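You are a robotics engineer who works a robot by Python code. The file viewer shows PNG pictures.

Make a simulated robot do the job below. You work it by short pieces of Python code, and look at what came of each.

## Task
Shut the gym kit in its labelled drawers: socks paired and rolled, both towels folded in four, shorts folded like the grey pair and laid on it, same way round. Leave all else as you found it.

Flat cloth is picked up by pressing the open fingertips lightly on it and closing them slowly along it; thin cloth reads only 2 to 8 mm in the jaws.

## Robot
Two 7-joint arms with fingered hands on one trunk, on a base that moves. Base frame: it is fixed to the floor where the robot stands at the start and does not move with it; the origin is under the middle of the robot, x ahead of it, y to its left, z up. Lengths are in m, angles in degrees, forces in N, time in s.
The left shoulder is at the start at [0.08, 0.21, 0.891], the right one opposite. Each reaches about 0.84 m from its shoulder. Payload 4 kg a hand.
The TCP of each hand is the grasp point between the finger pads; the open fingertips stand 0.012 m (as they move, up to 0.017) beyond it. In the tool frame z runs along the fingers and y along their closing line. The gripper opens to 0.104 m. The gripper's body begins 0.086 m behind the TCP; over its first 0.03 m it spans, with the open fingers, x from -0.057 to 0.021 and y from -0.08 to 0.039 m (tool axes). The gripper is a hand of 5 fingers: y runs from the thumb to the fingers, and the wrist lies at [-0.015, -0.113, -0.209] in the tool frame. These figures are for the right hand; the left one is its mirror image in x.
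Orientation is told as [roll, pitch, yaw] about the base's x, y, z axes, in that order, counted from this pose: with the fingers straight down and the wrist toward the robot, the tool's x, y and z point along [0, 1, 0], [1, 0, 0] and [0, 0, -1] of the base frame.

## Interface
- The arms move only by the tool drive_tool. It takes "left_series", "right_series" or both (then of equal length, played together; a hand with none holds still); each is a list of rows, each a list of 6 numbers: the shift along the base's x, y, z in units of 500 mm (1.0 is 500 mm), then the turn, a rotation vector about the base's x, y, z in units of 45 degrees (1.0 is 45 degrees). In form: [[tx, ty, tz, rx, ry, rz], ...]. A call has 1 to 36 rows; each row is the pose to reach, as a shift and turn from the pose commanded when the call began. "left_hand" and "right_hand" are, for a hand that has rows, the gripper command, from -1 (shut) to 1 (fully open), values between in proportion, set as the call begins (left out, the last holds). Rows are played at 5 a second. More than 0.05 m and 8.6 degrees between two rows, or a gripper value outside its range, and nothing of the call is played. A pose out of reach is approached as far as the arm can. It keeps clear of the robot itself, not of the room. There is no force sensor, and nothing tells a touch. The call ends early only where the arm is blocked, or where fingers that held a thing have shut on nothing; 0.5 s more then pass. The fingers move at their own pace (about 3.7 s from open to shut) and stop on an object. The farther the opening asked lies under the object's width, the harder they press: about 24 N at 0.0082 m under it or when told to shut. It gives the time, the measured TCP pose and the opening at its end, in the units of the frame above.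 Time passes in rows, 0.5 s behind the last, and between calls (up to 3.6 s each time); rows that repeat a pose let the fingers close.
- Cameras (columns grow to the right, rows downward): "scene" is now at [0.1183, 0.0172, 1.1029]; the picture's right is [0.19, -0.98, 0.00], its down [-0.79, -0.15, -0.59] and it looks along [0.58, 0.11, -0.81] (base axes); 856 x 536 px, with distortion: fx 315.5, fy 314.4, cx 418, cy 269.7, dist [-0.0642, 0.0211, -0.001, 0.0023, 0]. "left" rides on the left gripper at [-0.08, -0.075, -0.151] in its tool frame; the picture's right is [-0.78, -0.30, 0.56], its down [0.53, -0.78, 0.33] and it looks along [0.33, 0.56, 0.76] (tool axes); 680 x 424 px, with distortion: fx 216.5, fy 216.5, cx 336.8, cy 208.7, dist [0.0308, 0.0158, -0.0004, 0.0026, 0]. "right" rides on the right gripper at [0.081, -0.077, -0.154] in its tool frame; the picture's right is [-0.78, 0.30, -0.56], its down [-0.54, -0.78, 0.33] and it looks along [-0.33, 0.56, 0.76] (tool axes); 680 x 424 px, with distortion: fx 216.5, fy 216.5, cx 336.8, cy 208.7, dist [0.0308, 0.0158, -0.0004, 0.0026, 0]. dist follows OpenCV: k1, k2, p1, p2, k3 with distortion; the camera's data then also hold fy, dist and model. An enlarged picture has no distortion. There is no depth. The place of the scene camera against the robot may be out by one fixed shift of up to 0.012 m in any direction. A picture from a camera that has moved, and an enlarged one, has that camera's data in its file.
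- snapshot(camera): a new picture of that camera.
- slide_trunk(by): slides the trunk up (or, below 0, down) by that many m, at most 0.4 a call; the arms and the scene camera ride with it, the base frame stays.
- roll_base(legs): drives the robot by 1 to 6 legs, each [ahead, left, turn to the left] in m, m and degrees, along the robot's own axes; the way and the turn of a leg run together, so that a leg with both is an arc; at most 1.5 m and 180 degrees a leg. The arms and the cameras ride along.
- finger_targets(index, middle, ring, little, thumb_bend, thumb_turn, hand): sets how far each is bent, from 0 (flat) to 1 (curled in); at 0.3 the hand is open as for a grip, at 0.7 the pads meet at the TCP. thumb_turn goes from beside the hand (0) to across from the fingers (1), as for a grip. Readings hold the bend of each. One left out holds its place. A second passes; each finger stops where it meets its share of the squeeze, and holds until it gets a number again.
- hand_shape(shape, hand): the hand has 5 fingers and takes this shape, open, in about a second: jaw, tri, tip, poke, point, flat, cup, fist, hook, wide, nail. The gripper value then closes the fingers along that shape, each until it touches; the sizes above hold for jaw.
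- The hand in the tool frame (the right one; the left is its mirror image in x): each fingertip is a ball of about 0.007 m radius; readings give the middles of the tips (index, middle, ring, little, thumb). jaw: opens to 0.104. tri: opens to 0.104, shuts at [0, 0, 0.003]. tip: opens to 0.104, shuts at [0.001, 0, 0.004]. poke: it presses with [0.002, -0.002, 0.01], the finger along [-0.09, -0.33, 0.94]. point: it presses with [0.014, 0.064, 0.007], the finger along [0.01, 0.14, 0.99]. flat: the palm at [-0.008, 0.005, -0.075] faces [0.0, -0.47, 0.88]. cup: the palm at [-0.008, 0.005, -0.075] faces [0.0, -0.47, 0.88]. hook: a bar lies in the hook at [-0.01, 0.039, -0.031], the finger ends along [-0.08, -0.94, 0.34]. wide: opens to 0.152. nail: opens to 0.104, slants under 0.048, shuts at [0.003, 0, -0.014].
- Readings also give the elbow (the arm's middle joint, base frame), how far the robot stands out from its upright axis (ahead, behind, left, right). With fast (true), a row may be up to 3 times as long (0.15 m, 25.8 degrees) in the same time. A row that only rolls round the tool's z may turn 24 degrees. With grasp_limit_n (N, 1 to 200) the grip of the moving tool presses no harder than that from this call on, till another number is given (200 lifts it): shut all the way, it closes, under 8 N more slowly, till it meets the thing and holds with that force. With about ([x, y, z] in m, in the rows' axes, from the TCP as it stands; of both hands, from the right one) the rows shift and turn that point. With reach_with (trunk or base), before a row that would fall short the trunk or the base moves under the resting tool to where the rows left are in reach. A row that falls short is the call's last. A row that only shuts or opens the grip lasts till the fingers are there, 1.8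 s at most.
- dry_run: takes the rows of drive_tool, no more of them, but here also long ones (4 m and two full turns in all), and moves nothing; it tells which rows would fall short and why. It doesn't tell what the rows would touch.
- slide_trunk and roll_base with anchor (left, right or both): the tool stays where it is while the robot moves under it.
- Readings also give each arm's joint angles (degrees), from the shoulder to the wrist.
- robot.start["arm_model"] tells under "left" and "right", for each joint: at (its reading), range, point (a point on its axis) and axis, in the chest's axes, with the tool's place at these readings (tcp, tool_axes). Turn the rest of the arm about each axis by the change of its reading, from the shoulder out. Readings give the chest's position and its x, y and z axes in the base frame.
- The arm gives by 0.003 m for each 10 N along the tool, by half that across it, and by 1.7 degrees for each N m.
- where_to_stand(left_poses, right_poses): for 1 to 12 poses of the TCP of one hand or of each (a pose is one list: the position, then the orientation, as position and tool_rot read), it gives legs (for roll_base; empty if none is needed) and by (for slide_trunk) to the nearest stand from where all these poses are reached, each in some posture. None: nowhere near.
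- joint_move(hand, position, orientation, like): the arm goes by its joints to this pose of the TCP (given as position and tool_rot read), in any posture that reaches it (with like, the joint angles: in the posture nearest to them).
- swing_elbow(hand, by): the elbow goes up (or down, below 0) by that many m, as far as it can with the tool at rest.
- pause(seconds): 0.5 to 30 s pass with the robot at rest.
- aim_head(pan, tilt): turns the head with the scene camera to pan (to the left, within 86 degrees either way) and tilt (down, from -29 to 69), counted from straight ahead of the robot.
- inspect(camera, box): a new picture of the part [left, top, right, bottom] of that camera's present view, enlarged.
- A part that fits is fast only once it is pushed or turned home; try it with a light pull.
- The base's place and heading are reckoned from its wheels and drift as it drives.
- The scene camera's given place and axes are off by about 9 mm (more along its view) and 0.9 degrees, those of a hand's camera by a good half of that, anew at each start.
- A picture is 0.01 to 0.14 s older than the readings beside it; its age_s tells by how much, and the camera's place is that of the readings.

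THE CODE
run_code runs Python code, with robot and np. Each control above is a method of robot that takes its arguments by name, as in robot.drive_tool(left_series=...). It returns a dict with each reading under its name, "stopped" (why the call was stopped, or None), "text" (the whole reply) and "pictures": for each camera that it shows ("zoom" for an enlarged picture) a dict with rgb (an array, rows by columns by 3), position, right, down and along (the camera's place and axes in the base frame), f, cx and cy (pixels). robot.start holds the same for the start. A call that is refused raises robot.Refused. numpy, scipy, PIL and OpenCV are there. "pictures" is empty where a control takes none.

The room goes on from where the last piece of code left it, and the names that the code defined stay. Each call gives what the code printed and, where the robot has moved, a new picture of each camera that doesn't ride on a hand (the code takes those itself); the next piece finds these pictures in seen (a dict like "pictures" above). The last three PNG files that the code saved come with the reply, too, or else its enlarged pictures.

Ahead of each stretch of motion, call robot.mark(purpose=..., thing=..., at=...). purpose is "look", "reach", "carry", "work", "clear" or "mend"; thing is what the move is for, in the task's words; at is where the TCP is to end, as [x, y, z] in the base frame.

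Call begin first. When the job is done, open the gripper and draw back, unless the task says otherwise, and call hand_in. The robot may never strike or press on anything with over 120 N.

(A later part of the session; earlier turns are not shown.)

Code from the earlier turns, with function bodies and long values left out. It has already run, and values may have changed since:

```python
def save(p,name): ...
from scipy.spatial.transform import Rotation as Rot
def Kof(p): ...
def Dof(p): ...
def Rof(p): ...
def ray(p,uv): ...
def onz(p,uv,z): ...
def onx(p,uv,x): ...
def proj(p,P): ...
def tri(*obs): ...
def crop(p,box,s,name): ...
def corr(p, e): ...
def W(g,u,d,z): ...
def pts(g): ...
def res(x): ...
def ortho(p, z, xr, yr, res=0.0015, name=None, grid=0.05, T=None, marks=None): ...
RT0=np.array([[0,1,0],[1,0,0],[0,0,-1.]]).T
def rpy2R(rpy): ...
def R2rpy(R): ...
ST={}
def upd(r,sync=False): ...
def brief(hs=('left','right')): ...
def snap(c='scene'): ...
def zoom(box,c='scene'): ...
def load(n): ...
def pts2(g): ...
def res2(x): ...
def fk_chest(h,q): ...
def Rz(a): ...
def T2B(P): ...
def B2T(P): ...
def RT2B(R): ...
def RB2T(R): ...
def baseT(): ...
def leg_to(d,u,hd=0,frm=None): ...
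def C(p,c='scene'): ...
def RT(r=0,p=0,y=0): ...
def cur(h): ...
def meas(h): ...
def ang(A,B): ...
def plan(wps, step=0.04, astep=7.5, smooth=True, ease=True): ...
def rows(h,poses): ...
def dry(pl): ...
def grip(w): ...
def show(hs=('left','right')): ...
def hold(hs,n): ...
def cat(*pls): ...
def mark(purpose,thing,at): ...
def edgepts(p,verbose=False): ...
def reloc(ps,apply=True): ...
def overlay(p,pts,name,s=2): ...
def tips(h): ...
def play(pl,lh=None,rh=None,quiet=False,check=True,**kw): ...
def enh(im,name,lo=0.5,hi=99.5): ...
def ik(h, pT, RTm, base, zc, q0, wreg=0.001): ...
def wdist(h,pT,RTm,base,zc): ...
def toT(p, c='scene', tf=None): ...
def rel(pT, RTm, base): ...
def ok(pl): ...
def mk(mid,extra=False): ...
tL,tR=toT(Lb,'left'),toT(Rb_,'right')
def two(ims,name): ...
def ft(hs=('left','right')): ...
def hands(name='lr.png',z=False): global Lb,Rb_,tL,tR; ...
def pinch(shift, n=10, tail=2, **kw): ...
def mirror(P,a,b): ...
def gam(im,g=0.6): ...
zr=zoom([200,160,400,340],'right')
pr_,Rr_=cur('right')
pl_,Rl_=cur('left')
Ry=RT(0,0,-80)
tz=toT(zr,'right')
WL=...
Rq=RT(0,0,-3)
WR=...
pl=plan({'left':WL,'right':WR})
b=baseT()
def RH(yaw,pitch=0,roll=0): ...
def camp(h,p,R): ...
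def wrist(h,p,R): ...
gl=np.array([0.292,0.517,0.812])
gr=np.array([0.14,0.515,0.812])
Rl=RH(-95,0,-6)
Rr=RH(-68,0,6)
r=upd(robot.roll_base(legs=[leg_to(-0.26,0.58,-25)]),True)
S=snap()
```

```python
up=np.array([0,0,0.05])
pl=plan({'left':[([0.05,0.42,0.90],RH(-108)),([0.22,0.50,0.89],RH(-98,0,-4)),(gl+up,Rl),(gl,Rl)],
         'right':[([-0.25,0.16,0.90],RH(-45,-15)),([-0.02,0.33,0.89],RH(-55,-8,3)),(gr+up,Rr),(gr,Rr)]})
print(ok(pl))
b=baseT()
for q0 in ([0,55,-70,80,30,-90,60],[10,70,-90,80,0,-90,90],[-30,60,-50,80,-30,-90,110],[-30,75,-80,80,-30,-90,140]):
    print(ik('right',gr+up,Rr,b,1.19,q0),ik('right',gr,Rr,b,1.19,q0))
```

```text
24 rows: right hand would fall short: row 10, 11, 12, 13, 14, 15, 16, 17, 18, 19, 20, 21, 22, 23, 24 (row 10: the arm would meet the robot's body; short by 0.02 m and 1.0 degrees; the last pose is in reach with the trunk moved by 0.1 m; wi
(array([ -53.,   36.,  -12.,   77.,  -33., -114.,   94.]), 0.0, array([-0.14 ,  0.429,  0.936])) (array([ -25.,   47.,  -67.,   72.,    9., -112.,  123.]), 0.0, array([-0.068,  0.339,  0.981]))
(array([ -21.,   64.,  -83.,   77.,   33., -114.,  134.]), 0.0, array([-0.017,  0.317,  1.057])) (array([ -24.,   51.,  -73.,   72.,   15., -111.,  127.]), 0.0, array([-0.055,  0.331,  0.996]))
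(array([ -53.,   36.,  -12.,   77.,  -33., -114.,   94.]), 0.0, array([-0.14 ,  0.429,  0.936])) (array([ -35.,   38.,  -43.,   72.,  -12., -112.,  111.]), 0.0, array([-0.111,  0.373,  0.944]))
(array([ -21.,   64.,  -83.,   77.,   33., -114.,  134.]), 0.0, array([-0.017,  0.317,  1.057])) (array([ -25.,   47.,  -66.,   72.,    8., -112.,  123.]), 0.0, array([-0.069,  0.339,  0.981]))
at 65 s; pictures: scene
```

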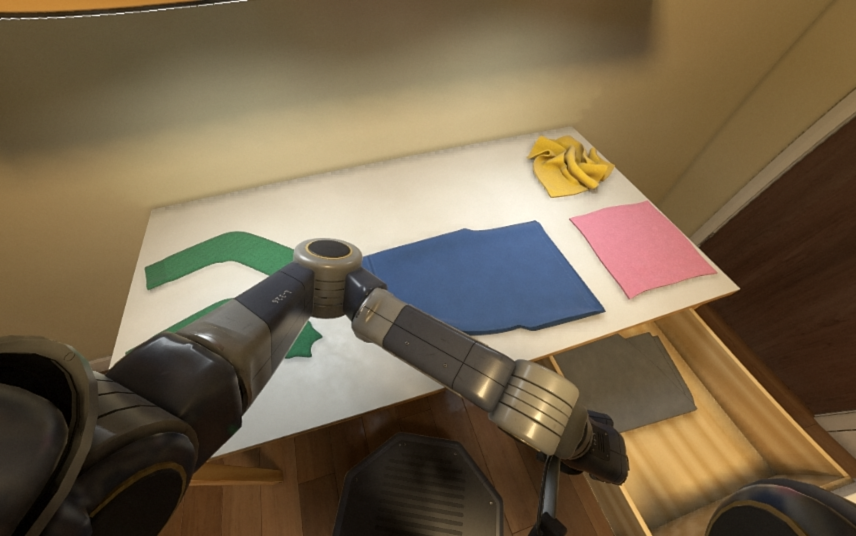

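```python
def jpath(h,q1,zc=None,n=9,q0=None):
    b=baseT(); zc=zc or ST['chest position'][2]; Rb=Rz(np.radians(b[2])); o=np.array([b[0],b[1],zc]); q0=np.array(ST[h+'_joint angles'] if q0 is None else q0)
    for s in np.linspace(0,1,n):
        t,R,P=fk_chest(h,q0+(np.array(q1)-q0)*s); print('  tcp',(Rb@t+o).round(2),'wrist',(Rb@P[5]+o).round(2),'elbow',(Rb@P[3]+o).round(2),'z-axis',(Rb@R[:,2]).round(1))
for q0 in ([0,55,-70,80,30,-90,60],[-40,40,-20,70,-10,-90,80]):
    a=ik('right',gr+[-0.02,-0.02,0.08],Rr,b,1.29,q0); print(a, ik('right',gr,Rr,b,1.29,a[0])); jpath('right',a[0],1.29)
```

```text
(array([ -20.,   42.,  -69.,   77.,    5., -111.,  123.]), 0.0, array([-0.091,  0.32 ,  1.062])) (array([-29.,  41., -68.,  58.,   6., -97., 128.]), 0.0, array([-0.09 ,  0.351,  1.061]))
  tcp [-0.42  0.18  0.97] wrist [-0.54  0.27  1.15] elbow [-0.35  0.46  1.02] z-axis [ 0.1 -0.1 -1. ]
  tcp [-0.28  0.16  0.93] wrist [-0.45  0.17  1.09] elbow [-0.33  0.43  1.  ] z-axis [ 0.4  0.3 -0.9]
  tcp [-0.15  0.19  0.92] wrist [-0.32  0.11  1.06] elbow [-0.31  0.4   0.99] z-axis [ 0.3  0.7 -0.7]
  tcp [-0.05  0.25  0.92] wrist [-0.18  0.1   1.06] elbow [-0.29  0.37  0.99] z-axis [ 0.1  0.9 -0.5]
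  tcp [0.02 0.33 0.92] wrist [-0.04  0.16  1.08] elbow [-0.26  0.35  0.99] z-axis [-0.1  0.9 -0.4]
  tcp [0.05 0.4  0.92] wrist [0.05 0.26 1.11] elbow [-0.22  0.33  1.  ] z-axis [-0.3  0.8 -0.5]
  tcp [0.07 0.46 0.9 ] wrist [0.09 0.38 1.13] elbow [-0.18  0.32  1.01] z-axis [-0.4  0.6 -0.7]
  tcp [0.09 0.49 0.89] wrist [0.08 0.5  1.12] elbow [-0.13  0.31  1.03] z-axis [-0.3  0.4 -0.9]
  tcp [0.12 0.5  0.89] wrist [0.05 0.59 1.1 ] elbow [-0.09  0.32  1.06] z-axis [ 0.1  0.  -1. ]
(array([ -44.,   27.,  -24.,   77.,  -28., -107.,  102.]), 0.0, array([-0.167,  0.389,  1.015])) (array([-48.,  30., -23.,  58., -25., -94., 112.]), 0.0, array([-0.157,  0.402,  1.021]))
  tcp [-0.42  0.18  0.97] wrist [-0.54  0.27  1.15] elbow [-0.35  0.46  1.02] z-axis [ 0.1 -0.1 -1. ]
  tcp [-0.32  0.16  0.92] wrist [-0.47  0.18  1.1 ] elbow [-0.34  0.43  1.01] z-axis [ 0.3  0.3 -0.9]
  tcp [-0.22  0.18  0.88] wrist [-0.36  0.12  1.07] elbow [-0.33  0.41  1.  ] z-axis [ 0.2  0.6 -0.8]
  tcp [-0.13  0.22  0.86] wrist [-0.23  0.1   1.04] elbow [-0.31  0.39  0.99] z-axis [ 0.1  0.8 -0.6]
  tcp [-0.07  0.27  0.85] wrist [-0.11  0.14  1.04] elbow [-0.29  0.37  0.99] z-axis [-0.2  0.8 -0.5]
  tcp [-0.01  0.33  0.84] wrist [-0.    0.22  1.05] elbow [-0.26  0.36  0.99] z-axis [-0.3  0.7 -0.6]
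  tcp [0.03 0.38 0.83] wrist [0.06 0.34 1.07] elbow [-0.23  0.36  0.99] z-axis [-0.4  0.5 -0.8]
  tcp [0.08 0.43 0.85] wrist [0.08 0.47 1.08] elbow [-0.2   0.37  1.  ] z-axis [-0.2  0.3 -0.9]
  tcp [0.12 0.49 0.89] wrist [0.04 0.59 1.1 ] elbow [-0.17  0.39  1.01] z-axis [ 0.1  0.  -1. ]
at 65 s; pictures: none, as the robot has not moved
```

```python
mark('reach','shorts waistband',gl)
upd(robot.slide_trunk(by=0.10),True)
pl=plan({'left':[([0.08,0.43,0.94],RH(-106)),(gl+[0,0,0.07],Rl)]},step=0.046)
play(pl,lh=0.055)
def jmove(h,pT,R,like):
    r=upd(robot.joint_move(hand=h,position=[float(v) for v in T2B(pT)],orientation=[float(v) for v in R2rpy(RT2B(R))],like=[float(v) for v in like]),True); print(r['stopped']); show([h])
S=snap(); ortho(toT(S),0.807,(-0.05,0.4),(0.3,0.7),res=0.0006,name='o.png')
Lb=snap('left'); tL=toT(Lb,'left'); ortho(tL,0.807,(-0.05,0.4),(0.3,0.7),res=0.0006,name='ol.png');
```

```text
MSG ["left joints allow a turn about the tool's z of: [60.0, -210.0]"]
left t 70.7 T [0.2915 0.5168 0.8833] [ -6.   -0.3 -95. ] err mm [-0.5 -0.2  1.3] w 0.0551 q [45.6, 62.5, -91.6, 62.2, 102.7, -59.6, -62.3] elbowT [0.142 0.848 1.153] chest z 1.2909
at 71 s; pictures: scene, o.png, ol.png
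```

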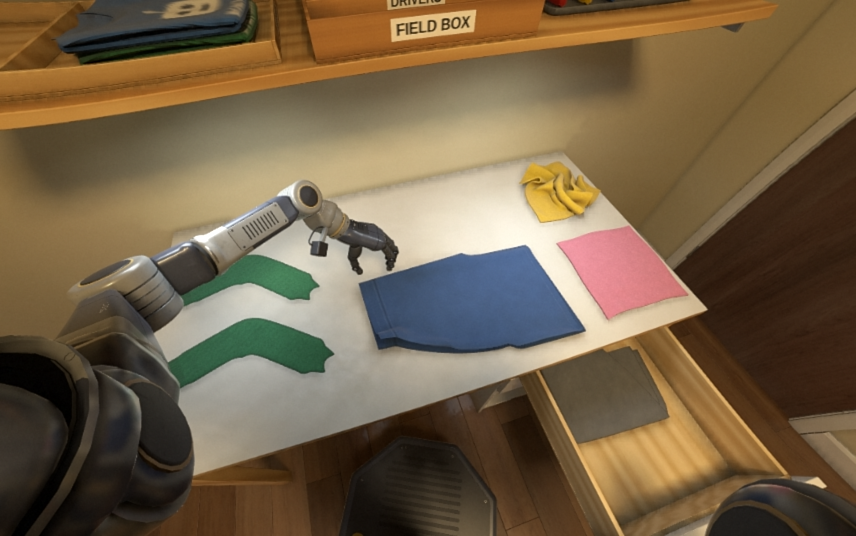

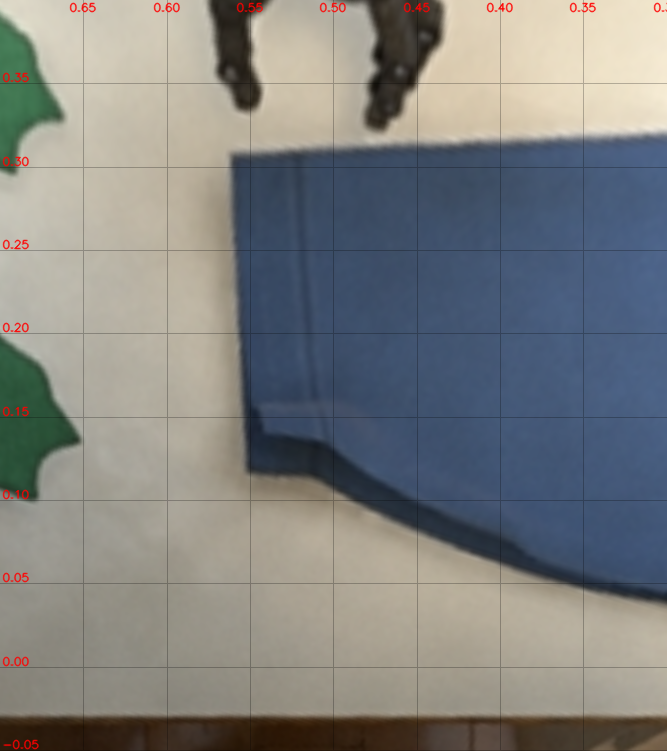

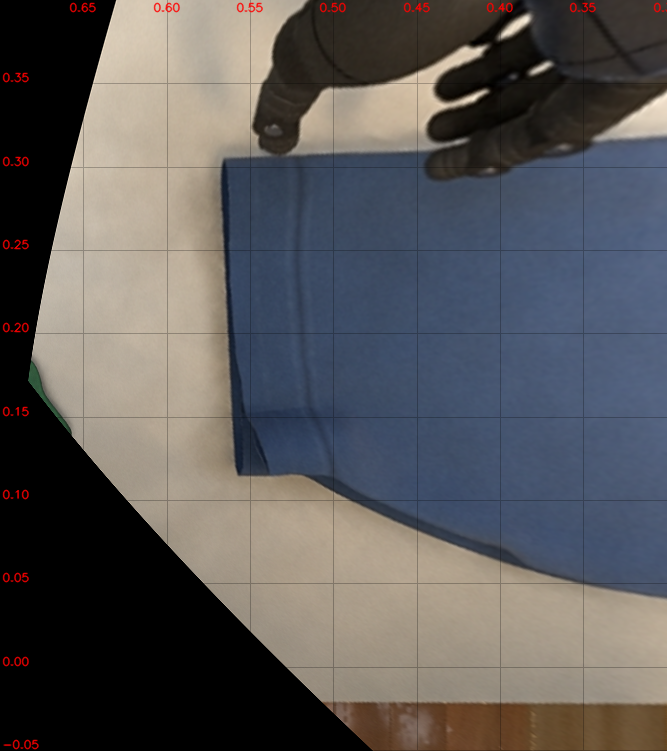

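```python
Rl=RH(-95,-1.8,-6); Rr=RH(-68,-1.8,6)
gl=np.array([0.285,0.514,0.8135]); gr=np.array([0.153,0.508,0.8135])
print(camp('left',gl,Rl),camp('right',gr,Rr))
gl=np.array([0.287,0.514,0.8135]); gr=np.array([0.151,0.508,0.8135]); Rl=RH(-97,-1.8,-6); Rr=RH(-65,-1.8,6)
print(camp('left',gl,Rl),camp('right',gr,Rr))
mark('reach','shorts waistband',gr)
jmove('right',gr+[-0.035,-0.01,0.07],Rr,[-20,42,-69,77,5,-111,123])
pl=plan({'left':[(gl+[0,0,0.03],Rl),(gl,Rl,0.012)],'right':[(gr+[-0.001,0,0.035],Rr),(gr,Rr,0.012)]},step=0.02); print(ok(pl))
hands()
```

```text
[0.2286 0.6002 0.9706] [0.1826 0.6073 0.9707]
[0.2337 0.6021 0.9706] [0.1754 0.6087 0.9707]
None
right t 76.6 T [0.1163 0.4973 0.8833] [  5.9  -1.6 -65. ] err mm [0. 0. 0.] w 0.0696 q [-20.2, 38.0, -68.6, 79.2, -1.2, -111.0, 120.1] elbowT [-0.102  0.323  1.05 ] chest z 1.2905
7 rows: every row is in reach
at 77 s; pictures: scene, lr.png
```

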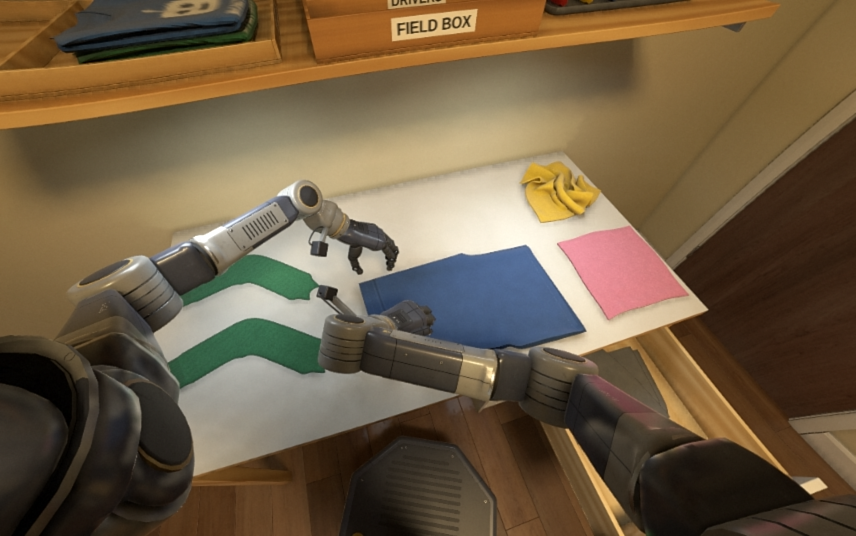

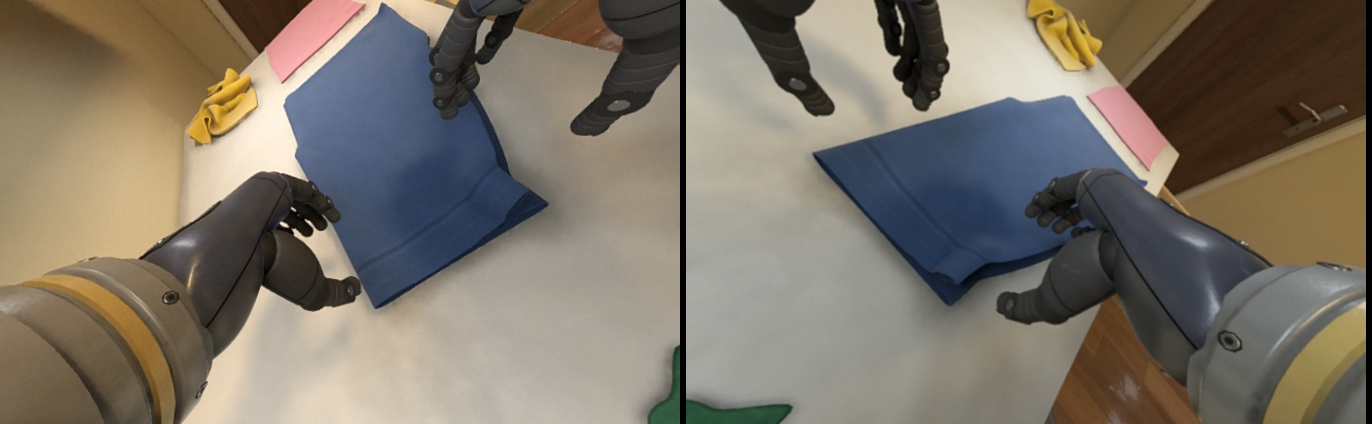

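```python
gr=np.array([0.153,0.508,0.8135])
pl=plan({'left':[(gl+[0,0,0.02],Rl),(gl+[0,0,0.006],Rl,0.012),(gl,Rl,0.006)],'right':[(gr+[0.006,0,0.042],Rr),(gr+[0.008,0,0.015],Rr,0.012),(gr,Rr,0.006)]},step=0.025)
play(pl,rh=0.055); ft(); hands(z=True)
```

```text
MSG ["left joints allow a turn about the tool's z of: [40.0, -30.0]", "right joints allow a turn about the tool's z of: [80.0, -130.0]"]
left t 78.9 T [0.2874 0.5135 0.8159] [ -5.9  -1.5 -96.8] err mm [ 0.4 -0.5  2.4] w 0.0546 q [41.1, 55.5, -90.8, 50.9, 104.4, -57.0, -74.5] elbowT [0.132 0.824 1.122] chest z 1.2916
right t 78.9 T [0.154  0.5088 0.8167] [  6.5  -1.7 -65. ] err mm [1.  0.8 3.2] w 0.0541 q [-28.0, 40.0, -66.5, 59.0, 0.8, -95.9, 124.3] elbowT [-0.091  0.347  1.057] chest z 1.2916
left tips [[0.277, 0.4806, 0.8135], [0.2941, 0.4784, 0.8114], [0.3095, 0.4756, 0.8136], [0.326, 0.4713, 0.8249], [0.2915, 0.5486, 0.8122]] bend [0.49, 0.49, 0.49, 0.49, 0.49, 1.0]
right tips [[0.1743, 0.481, 0.8144], [0.159, 0.4723, 0.8123], [0.1435, 0.4657, 0.8148], [0.1307, 0.4569, 0.8254], [0.1421, 0.54, 0.8131]] bend [0.49, 0.48, 0.49, 0.49, 0.5, 0.99]
at 79 s; pictures: scene, lr.png, lrz.png
```

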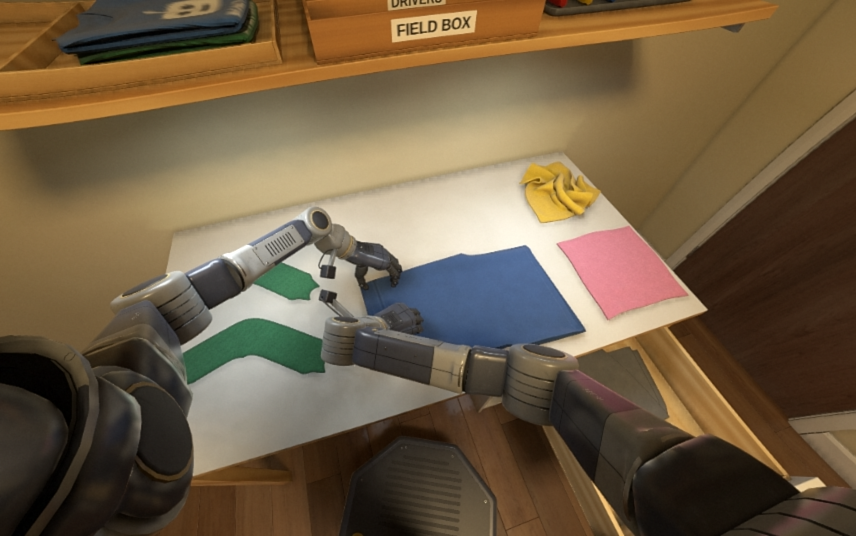

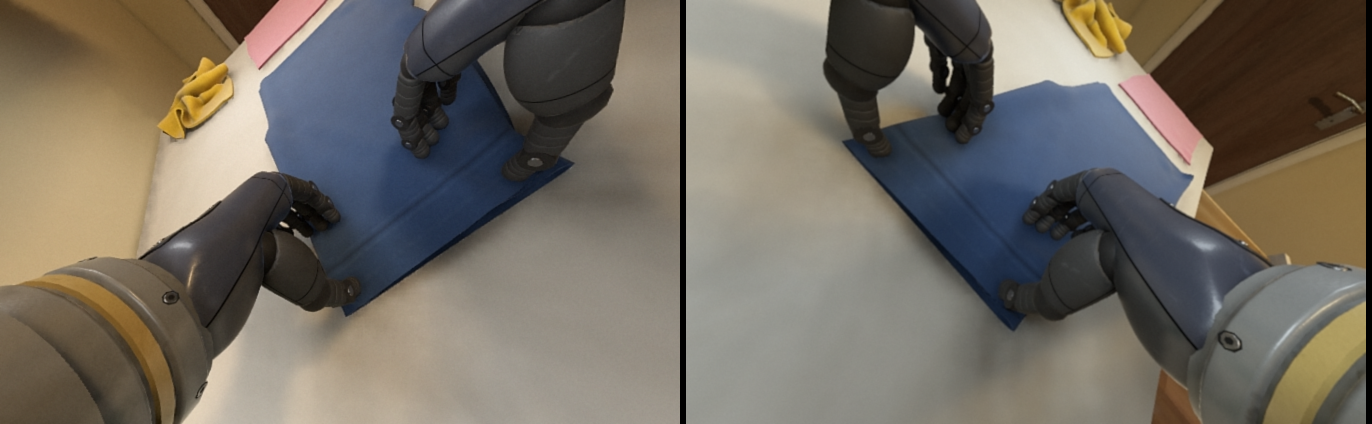

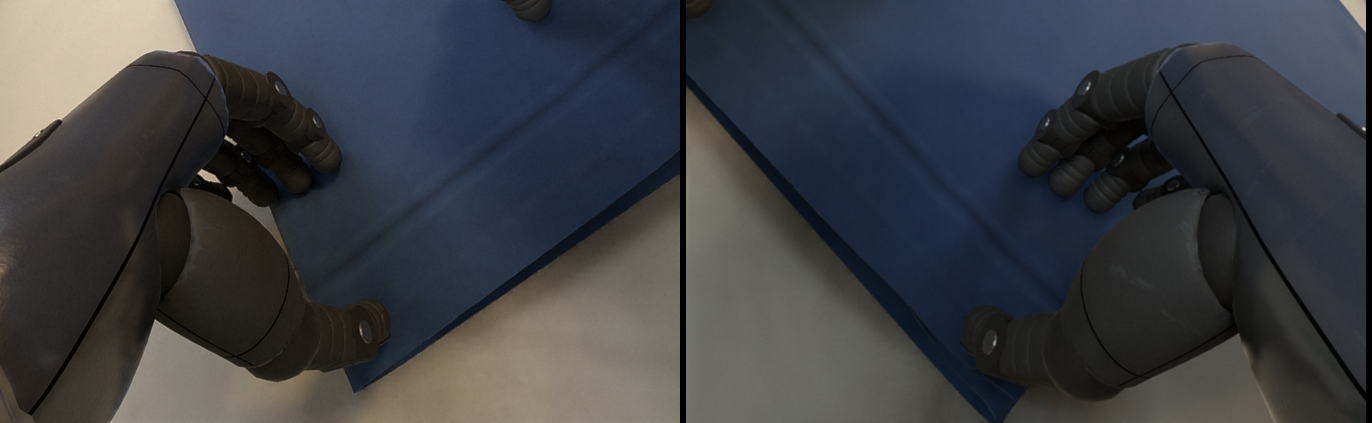

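```python
pinch({'right':[0.0,-0.02,0.0005],'left':[0.0,-0.02,0.0002]}); ft()
zl1=zoom([240,150,440,330],'left'); zr1=zoom([240,150,440,330],'right')
pl_,_=cur('left'); pr_,_=cur('right')
mark('carry','shorts',pl_+[0,-0.02,0.07])
play(plan({'left':[(pl_+[-0.002,-0.018,0.07],RH(-95,-8,-6))],'right':[(pr_+[-0.002,-0.018,0.07],RH(-65,-8,6))]},step=0.015))
hands(); two([gam(zoom([240,170,480,400],'left')['rgb']),gam(zoom([200,170,440,400],'right')['rgb'])],'lrz.png')
two([gam(zl1['rgb']),gam(zr1['rgb'])],'lrz0.png')
```

```text
MSG ["left joints allow a turn about the tool's z of: [40.0, -30.0]", "right joints allow a turn about the tool's z of: [80.0, -130.0]"]
right t 81.8 T [0.1534 0.4895 0.817 ] [  6.4  -1.8 -65. ] err mm [0.4 1.5 3. ] w 0.0003 q [-23.4, 38.3, -67.7, 62.1, -1.0, -95.8, 122.3] elbowT [-0.099  0.332  1.052] chest z 1.2915
left t 81.8 T [0.2853 0.4933 0.8165] [ -6.1  -1.7 -97. ] err mm [-1.7 -0.7  2.8] w 0.0046 q [37.6, 55.4, -89.5, 49.2, 104.4, -56.4, -73.4] elbowT [0.137 0.81  1.121] chest z 1.2915
left tips [[0.2799, 0.4916, 0.8132], [0.2942, 0.4867, 0.8125], [0.3124, 0.4897, 0.8125], [0.3284, 0.4865, 0.8247], [0.2862, 0.5105, 0.8126]] bend [0.7, 0.7, 0.71, 0.72, 0.63, 1.0]
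right tips [[0.1588, 0.4939, 0.8139], [0.1461, 0.4892, 0.8131], [0.1283, 0.4791, 0.8133], [0.1155, 0.4693, 0.8245], [0.1472, 0.5061, 0.8147]] bend [0.71, 0.72, 0.72, 0.72, 0.6, 1.0]
MSG ["left joints allow a turn about the tool's z of: [60.0, -30.0]", "right joints allow a turn about the tool's z of: [20.0, -120.0]"]
left t 83.6 T [0.2848 0.4764 0.8841] [ -6.   -7.7 -95. ] err mm [-0.2  0.4  0.4] w 0.0 q [43.2, 58.7, -88.0, 60.8, 105.7, -57.0, -66.3] elbowT [0.136 0.835 1.134] chest z 1.2905
right t 83.6 T [0.1505 0.4702 0.8845] [  6.   -7.9 -64.9] err mm [-0.5  0.2  0.5] w 0.0 q [-19.4, 41.1, -70.5, 73.5, -3.7, -108.6, 118.5] elbowT [-0.09   0.318  1.06 ] chest z 1.2905
at 84 s; pictures: scene, lr.png, lrz.png, lrz0.png
```

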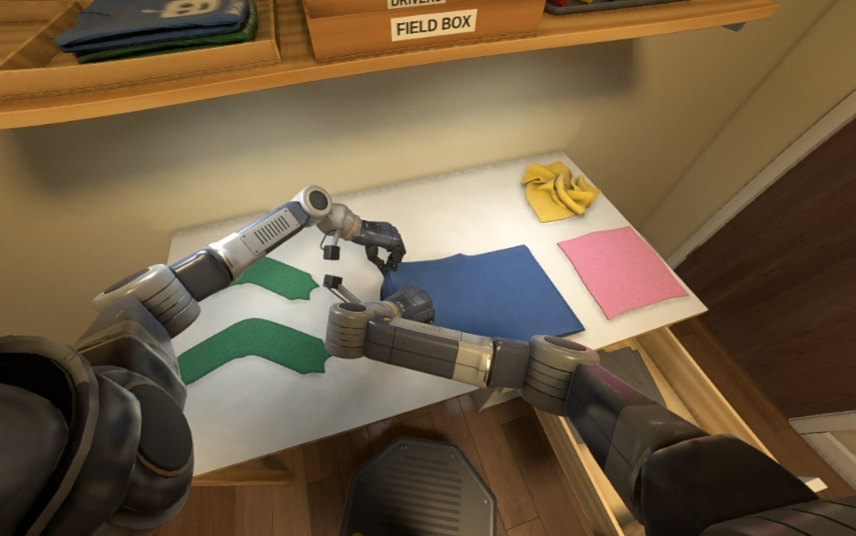

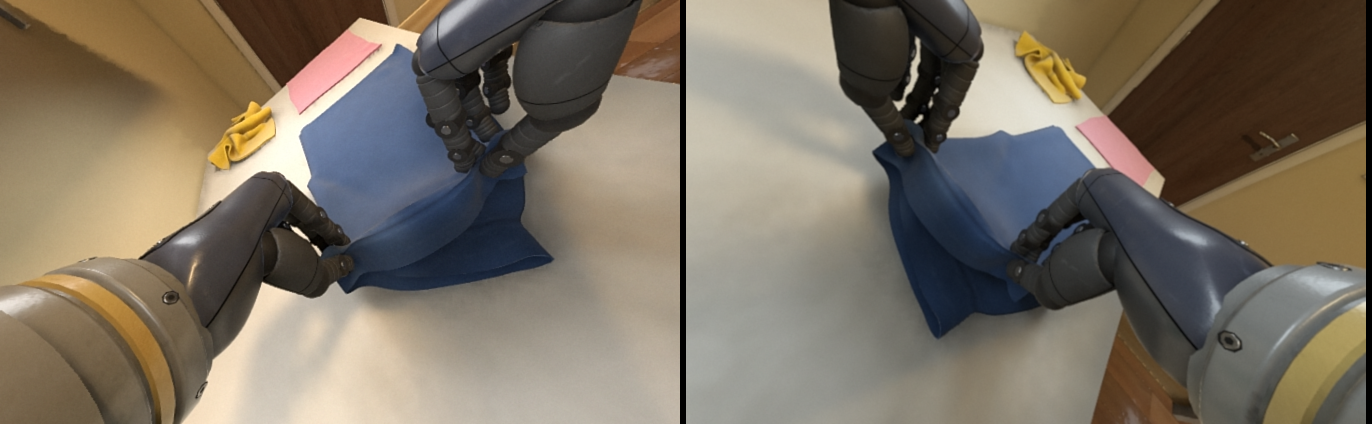

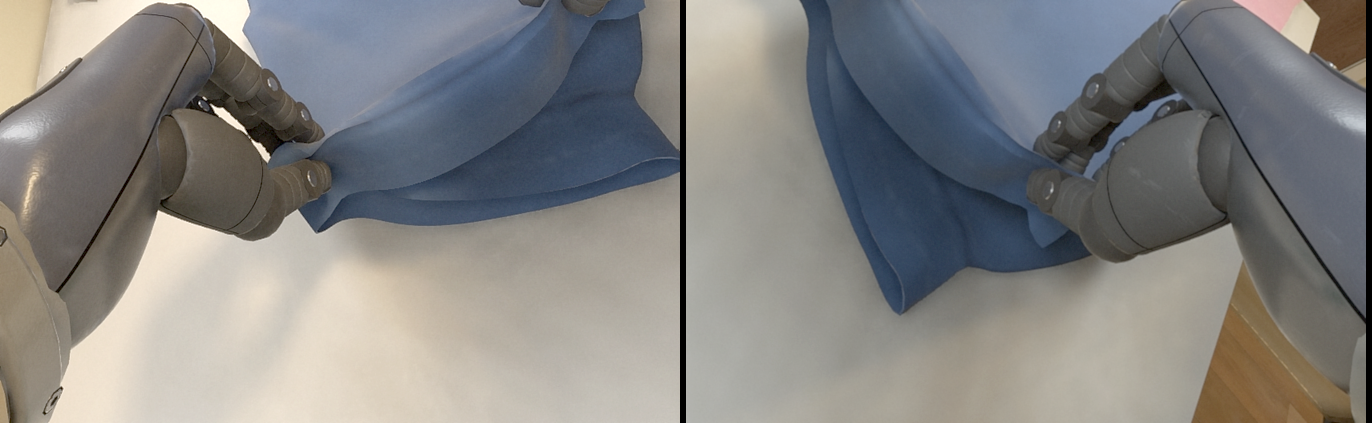

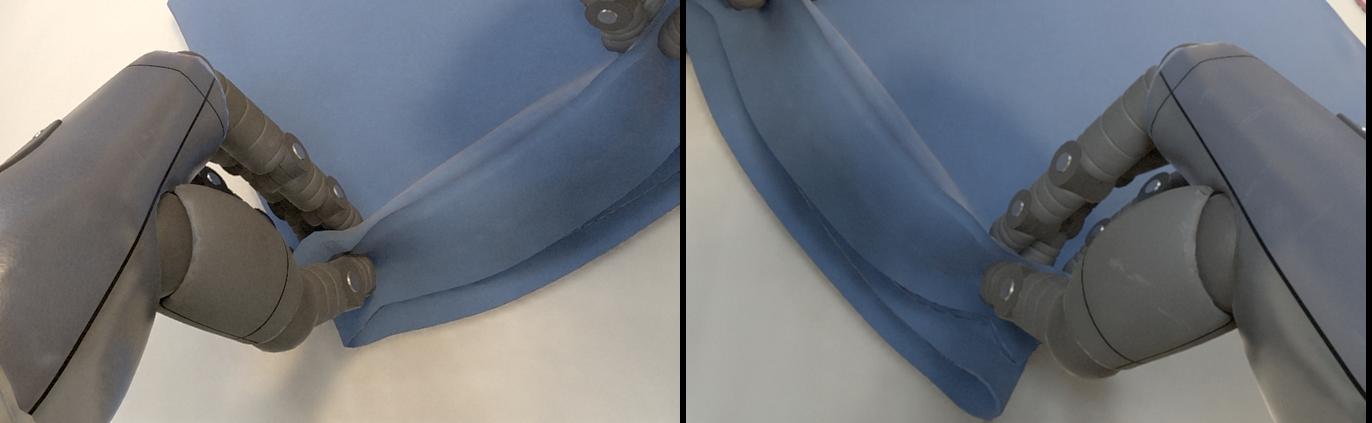

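```python
print('low corner',tri((tL,(552,260)),(tR,(251,338))))
print('top corner',tri((tL,(526,172)),(tR,(329,302))))
print('fold corner',tri((tL,(347,293)),(tR,(187,151))))
ortho(tL,0.803,(0.0,0.35),(0.35,0.65),res=0.0005,name='ol.png'); ortho(tR,0.803,(0.0,0.35),(0.35,0.65),res=0.0005,name='or.png');
```

```text
low corner (array([0.1382, 0.5439, 0.7941]), [0.0009, 0.0009])
top corner (array([0.1163, 0.4912, 0.8473]), [0.0005, 0.0005])
fold corner (array([0.3004, 0.5061, 0.8526]), [0.0014, 0.0014])
at 84 s; pictures: ol.png, or.png
```

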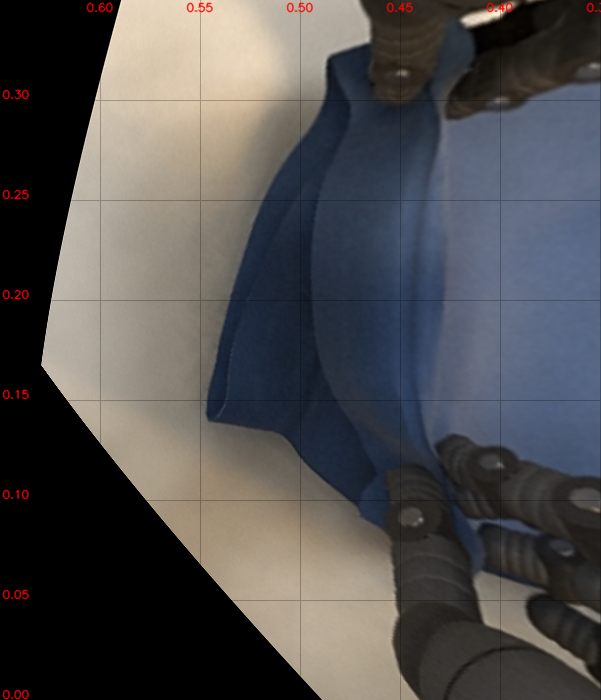

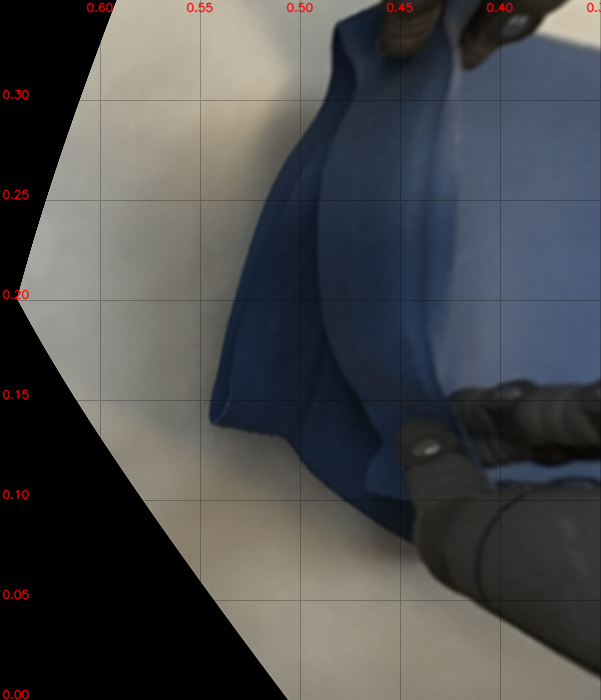

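```python
mark('mend','shorts waistband',[0.145,0.508,0.82])
Rr6=RH(-65,6,6)
play(plan({'left':[([0.284,0.494,0.820],RH(-97,-2,-6))],'right':[([0.151,0.487,0.822],Rr6)]},step=0.018))
p,_=cur('right'); yv=Rr6[:,1]
pl={'right':[(p-yv*0.028*min(1,(i+1)/10),Rr6) for i in range(10)]}
print(ok(pl)); play(pl,rh=0.06); ft(['right'])
hands(); two([gam(zoom([420,60,660,290],'left')['rgb']),gam(zoom([220,170,440,390],'right')['rgb'])],'lrz.png')
ortho(tL,0.804,(0.05,0.25),(0.42,0.60),res=0.0003,name='ol.png',grid=0.01);
```

```text
MSG ["left joints allow a turn about the tool's z of: [40.0, -30.0]", "right joints allow a turn about the tool's z of: [90.0, -120.0]"]
left t 85.2 T [0.2834 0.4937 0.8209] [ -6.  -2. -97.] err mm [-0.6 -0.3  0.9] w 0.0 q [38.8, 55.7, -90.1, 51.1, 104.2, -56.3, -72.6] elbowT [0.136 0.815 1.122] chest z 1.2915
right t 85.2 T [0.1508 0.487  0.8224] [  6.2   5.6 -65.1] err mm [-0.2 -0.   0.4] w 0.0 q [-18.3, 36.9, -65.2, 67.1, 2.4, -94.4, 117.7] elbowT [-0.109  0.318  1.047] chest z 1.2915
10 rows: every row is in reach
MSG ["right joints allow a turn about the tool's z of: [80.0, -360.0]"]
right t 87.7 T [0.1389 0.5125 0.8248] [  6.2   5.5 -65.1] err mm [-0.3  0.2 -0.1] w 0.0599 q [-23.1, 37.2, -64.1, 66.7, 2.8, -96.6, 120.6] elbowT [-0.105  0.332  1.047] chest z 1.2914
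right tips [[0.1598, 0.4818, 0.8188], [0.145, 0.4757, 0.8162], [0.1294, 0.4677, 0.8187], [0.117, 0.4574, 0.8297], [0.1231, 0.5472, 0.8257]] bend [0.47, 0.47, 0.47, 0.47, 0.47, 1.0]
at 88 s; pictures: scene, lr.png, lrz.png, ol.png
```

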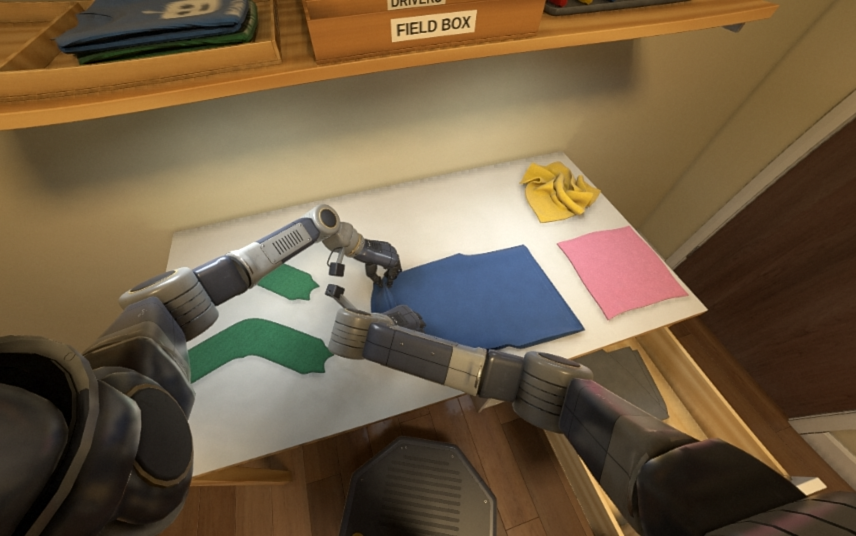

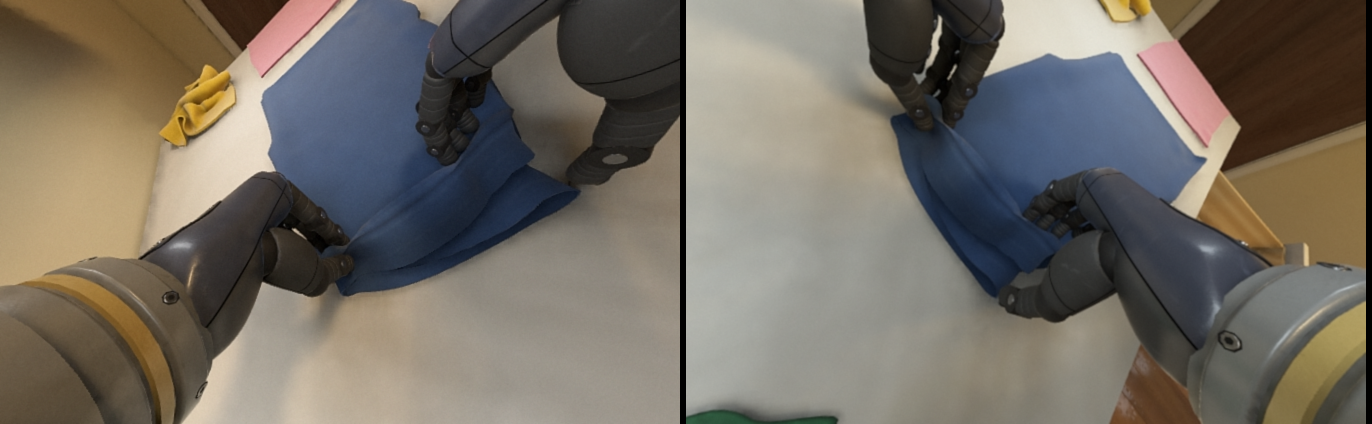

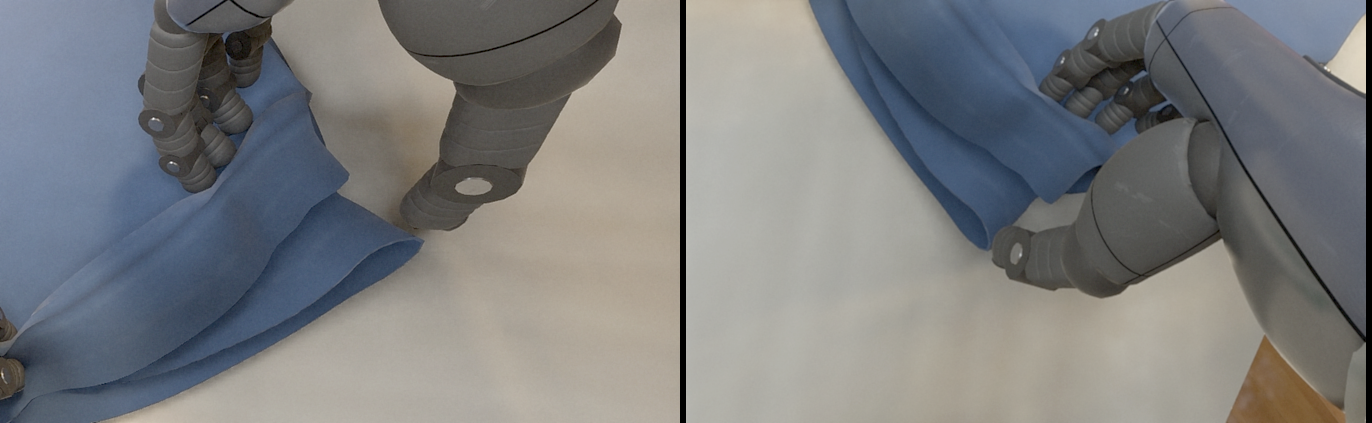

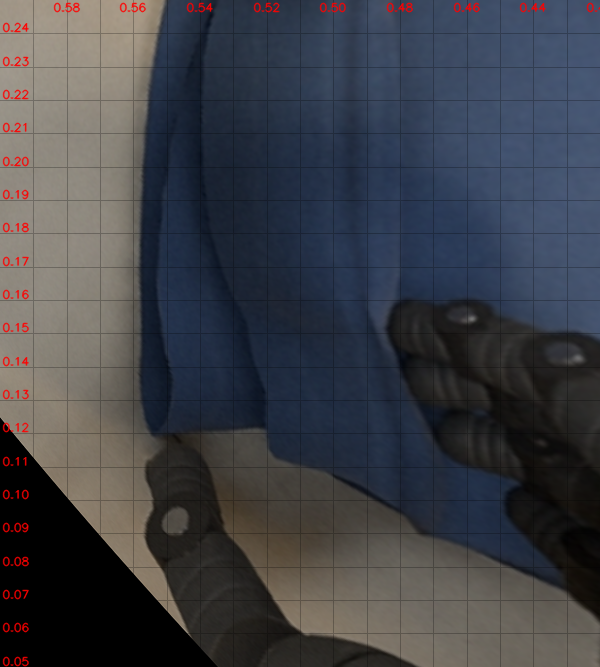

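```python
Rr=RH(-68,-2.5,6); gr=np.array([0.152,0.507,0.8125])
play(plan({'right':[(gr+[0,0,0.011],RH(-68,3,6)),(gr,Rr)]},step=0.006,astep=3)); ft(['right'])
z0=zoom([420,60,660,290],'left')
pinch({'right':[0.001,-0.022,0.0008]},n=11); ft(['right'])
z1=zoom([420,60,660,290],'left')
two([gam(z0['rgb']),gam(z1['rgb'])],'lrz0.png')
pl_,_=cur('left'); pr_,_=cur('right')
mark('carry','shorts',pl_+[0,-0.02,0.07])
play(plan({'left':[([0.285,0.474,0.885],RH(-95,-8,-6))],'right':[([0.15,0.466,0.885],RH(-65,-8,6))]},step=0.015))
hands(); two([gam(zoom([300,80,620,330],'left')['rgb']),gam(zoom([150,120,440,400],'right')['rgb'])],'lrz.png')
```

```text
MSG ["right joints allow a turn about the tool's z of: [70.0, -140.0]"]
right t 89.3 T [0.1517 0.5077 0.8154] [  6.1  -2.9 -67.9] err mm [-0.3  0.7  2.9] w 0.0608 q [-30.3, 40.7, -65.3, 56.7, 1.1, -97.7, 126.7] elbowT [-0.089  0.356  1.058] chest z 1.2905
right tips [[0.1712, 0.4756, 0.8148], [0.1563, 0.4699, 0.8122], [0.1402, 0.463, 0.8147], [0.1267, 0.4548, 0.8263], [0.1377, 0.5442, 0.81]] bend [0.47, 0.47, 0.47, 0.47, 0.47, 0.99]
MSG ["right joints allow a turn about the tool's z of: [70.0, -130.0]"]
right t 92.3 T [0.155  0.4855 0.8168] [  6.3  -3.1 -67.9] err mm [2.  0.5 3.5] w 0.0 q [-25.2, 39.0, -66.5, 60.1, -1.0, -97.5, 124.5] elbowT [-0.096  0.339  1.053] chest z 1.2904
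right tips [[0.1628, 0.4842, 0.8141], [0.1471, 0.4772, 0.812], [0.1293, 0.475, 0.8135], [0.1152, 0.4674, 0.8239], [0.1513, 0.4999, 0.8122]] bend [0.7, 0.7, 0.71, 0.72, 0.66, 1.0]
MSG ["left joints allow a turn about the tool's z of: [60.0, -30.0]", "right joints allow a turn about the tool's z of: [20.0, -120.0]"]
left t 94.2 T [0.2833 0.4736 0.8844] [ -6.1  -7.5 -95.1] err mm [-1.7 -0.4 -0.6] w 0.0 q [42.9, 58.8, -88.3, 60.9, 105.7, -56.6, -65.9] elbowT [0.138 0.834 1.135] chest z 1.2911
right t 94.2 T [0.1508 0.4661 0.8848] [  6.2  -8.1 -65.1] err mm [ 0.8  0.1 -0.2] w 0.0 q [-18.6, 40.7, -70.8, 74.0, -4.3, -108.5, 118.3] elbowT [-0.092  0.316  1.059] chest z 1.2911
at 94 s; pictures: scene, lrz0.png, lr.png, lrz.png
```

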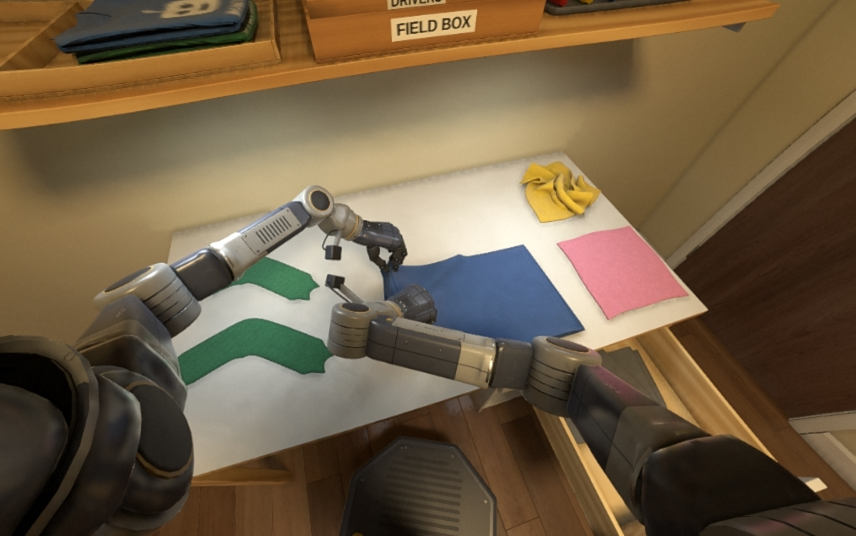

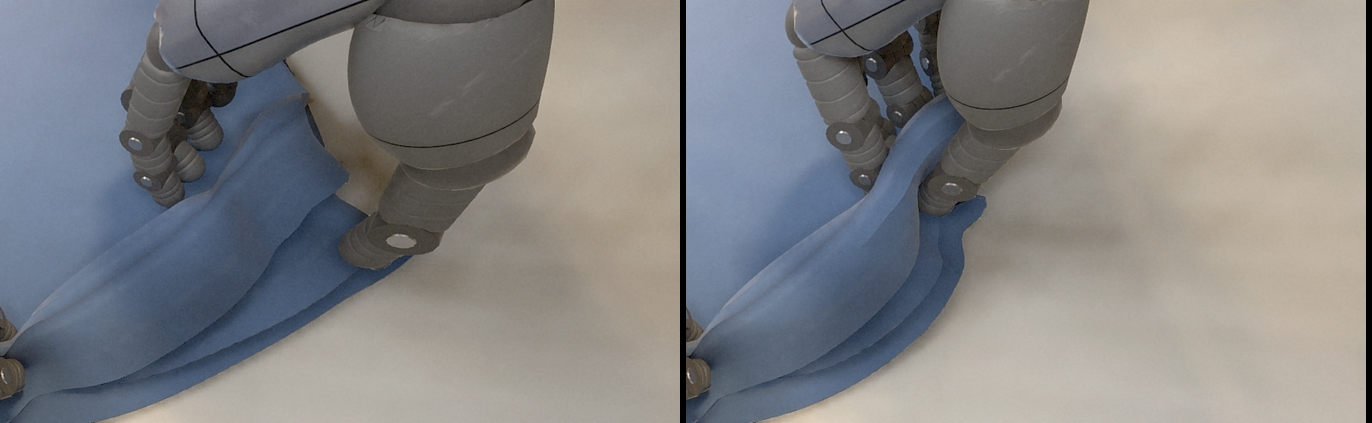

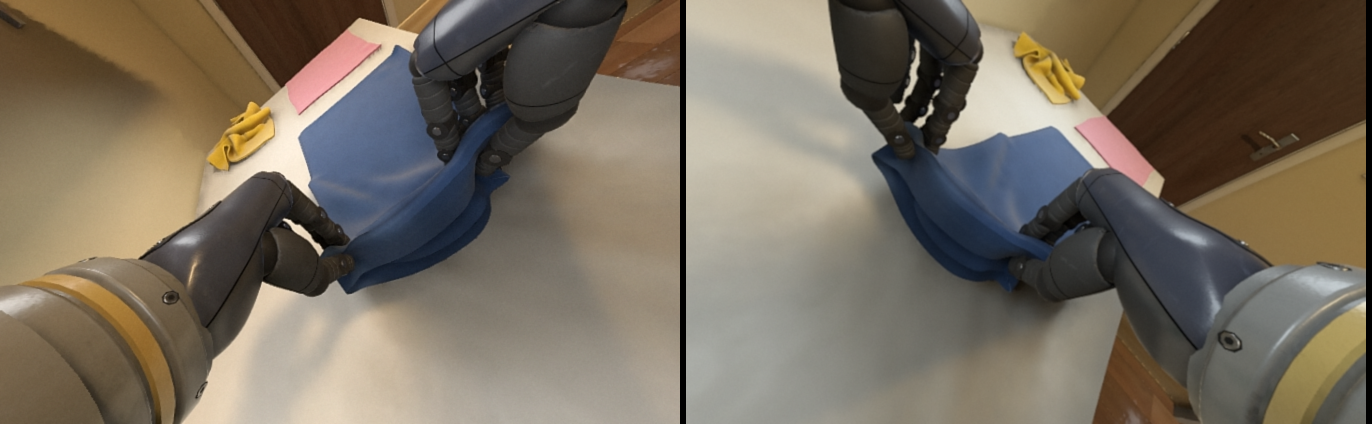

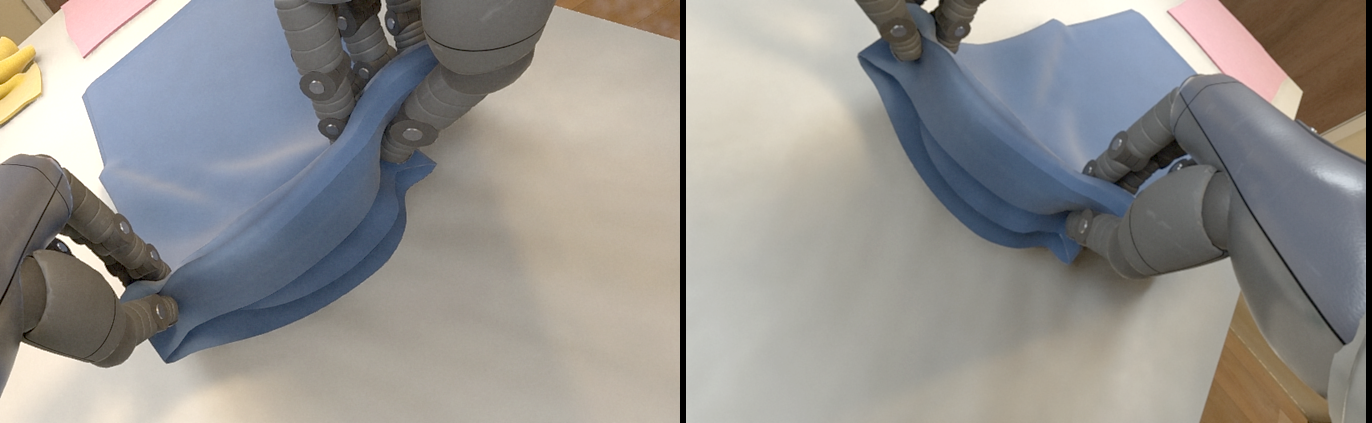

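```python
def pair(c,yaw,pitch,sep,dl=-5,dr=25,rl=-6,rr=6,pitch_r=None):
    n=Rz(np.radians(yaw))@np.array([0,1.,0]); c=np.array(c,float)
    return (c+n*sep/2,RH(yaw+dl,pitch,rl)),(c-n*sep/2,RH(yaw+dr,pitch if pitch_r is None else pitch_r,rr))
def pw(lst): return {'left':[a for a,b in lst],'right':[b for a,b in lst]}
SEP=0.136
lst=[pair([0.21,0.44,0.97],-84,-20,SEP),pair([0.18,0.40,1.10],-62,-33,SEP),pair([0.155,0.385,1.20],-38,-40,SEP,dl=-2,dr=25,rl=-4,rr=5),pair([0.15,0.385,1.25],-25.3,-40,SEP,dl=0,dr=26,rl=-2,rr=5)]
pl=plan(pw(lst),step=0.03,astep=5)
print([round(float(np.linalg.norm(camp('left',*a)-camp('right',*b))),3) for a,b in zip(pl['left'],pl['right'])])
print(ok(pl))
```

```text
[0.066, 0.072, 0.076, 0.08, 0.083, 0.085, 0.087, 0.089, 0.091, 0.089, 0.086, 0.085, 0.083, 0.082, 0.08, 0.078, 0.076, 0.074, 0.073]
19 rows: every row is in reach
at 94 s; pictures: scene
```

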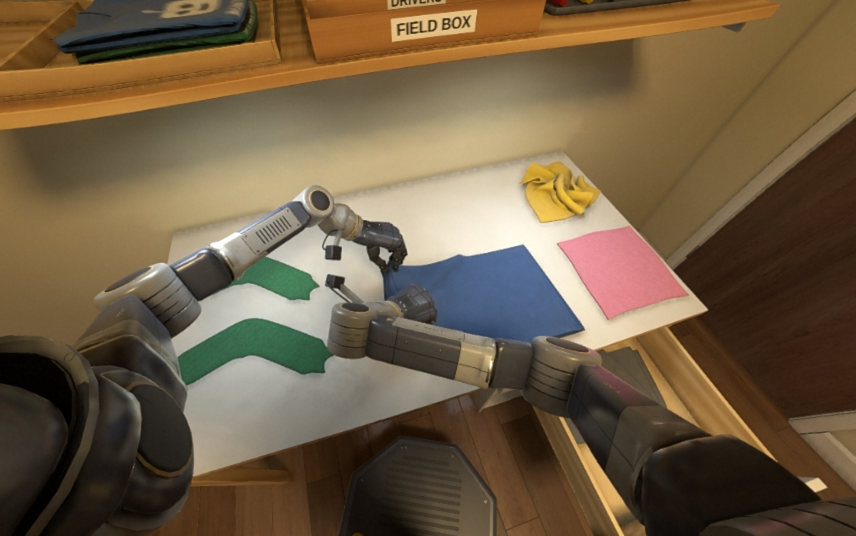

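```python
mark('carry','shorts',lst[-1][0][0])
play(pl); hands()
```

```text
MSG ["left joints allow a turn about the tool's z of: [190.0, 0.0]", "right joints allow a turn about the tool's z of: [40.0, -220.0]"]
left t 98.6 T [0.1784 0.4451 1.2503] [ -2.2 -39.5 -25.2] err mm [-0.6 -1.3  0.3] w 0.0 q [18.5, 67.8, -62.5, 133.2, 2.5, -112.1, 59.3] elbowT [0.174 0.723 1.169] chest z 1.2906
right t 98.6 T [0.12   0.3239 1.2494] [  5.2 -40.    0.7] err mm [-1.   0.4 -0.6] w 0.0 q [29.8, 43.3, -36.1, 134.7, 34.5, -83.0, 19.5] elbowT [-0.177  0.191  1.061] chest z 1.2906
at 99 s; pictures: scene, lr.png
```

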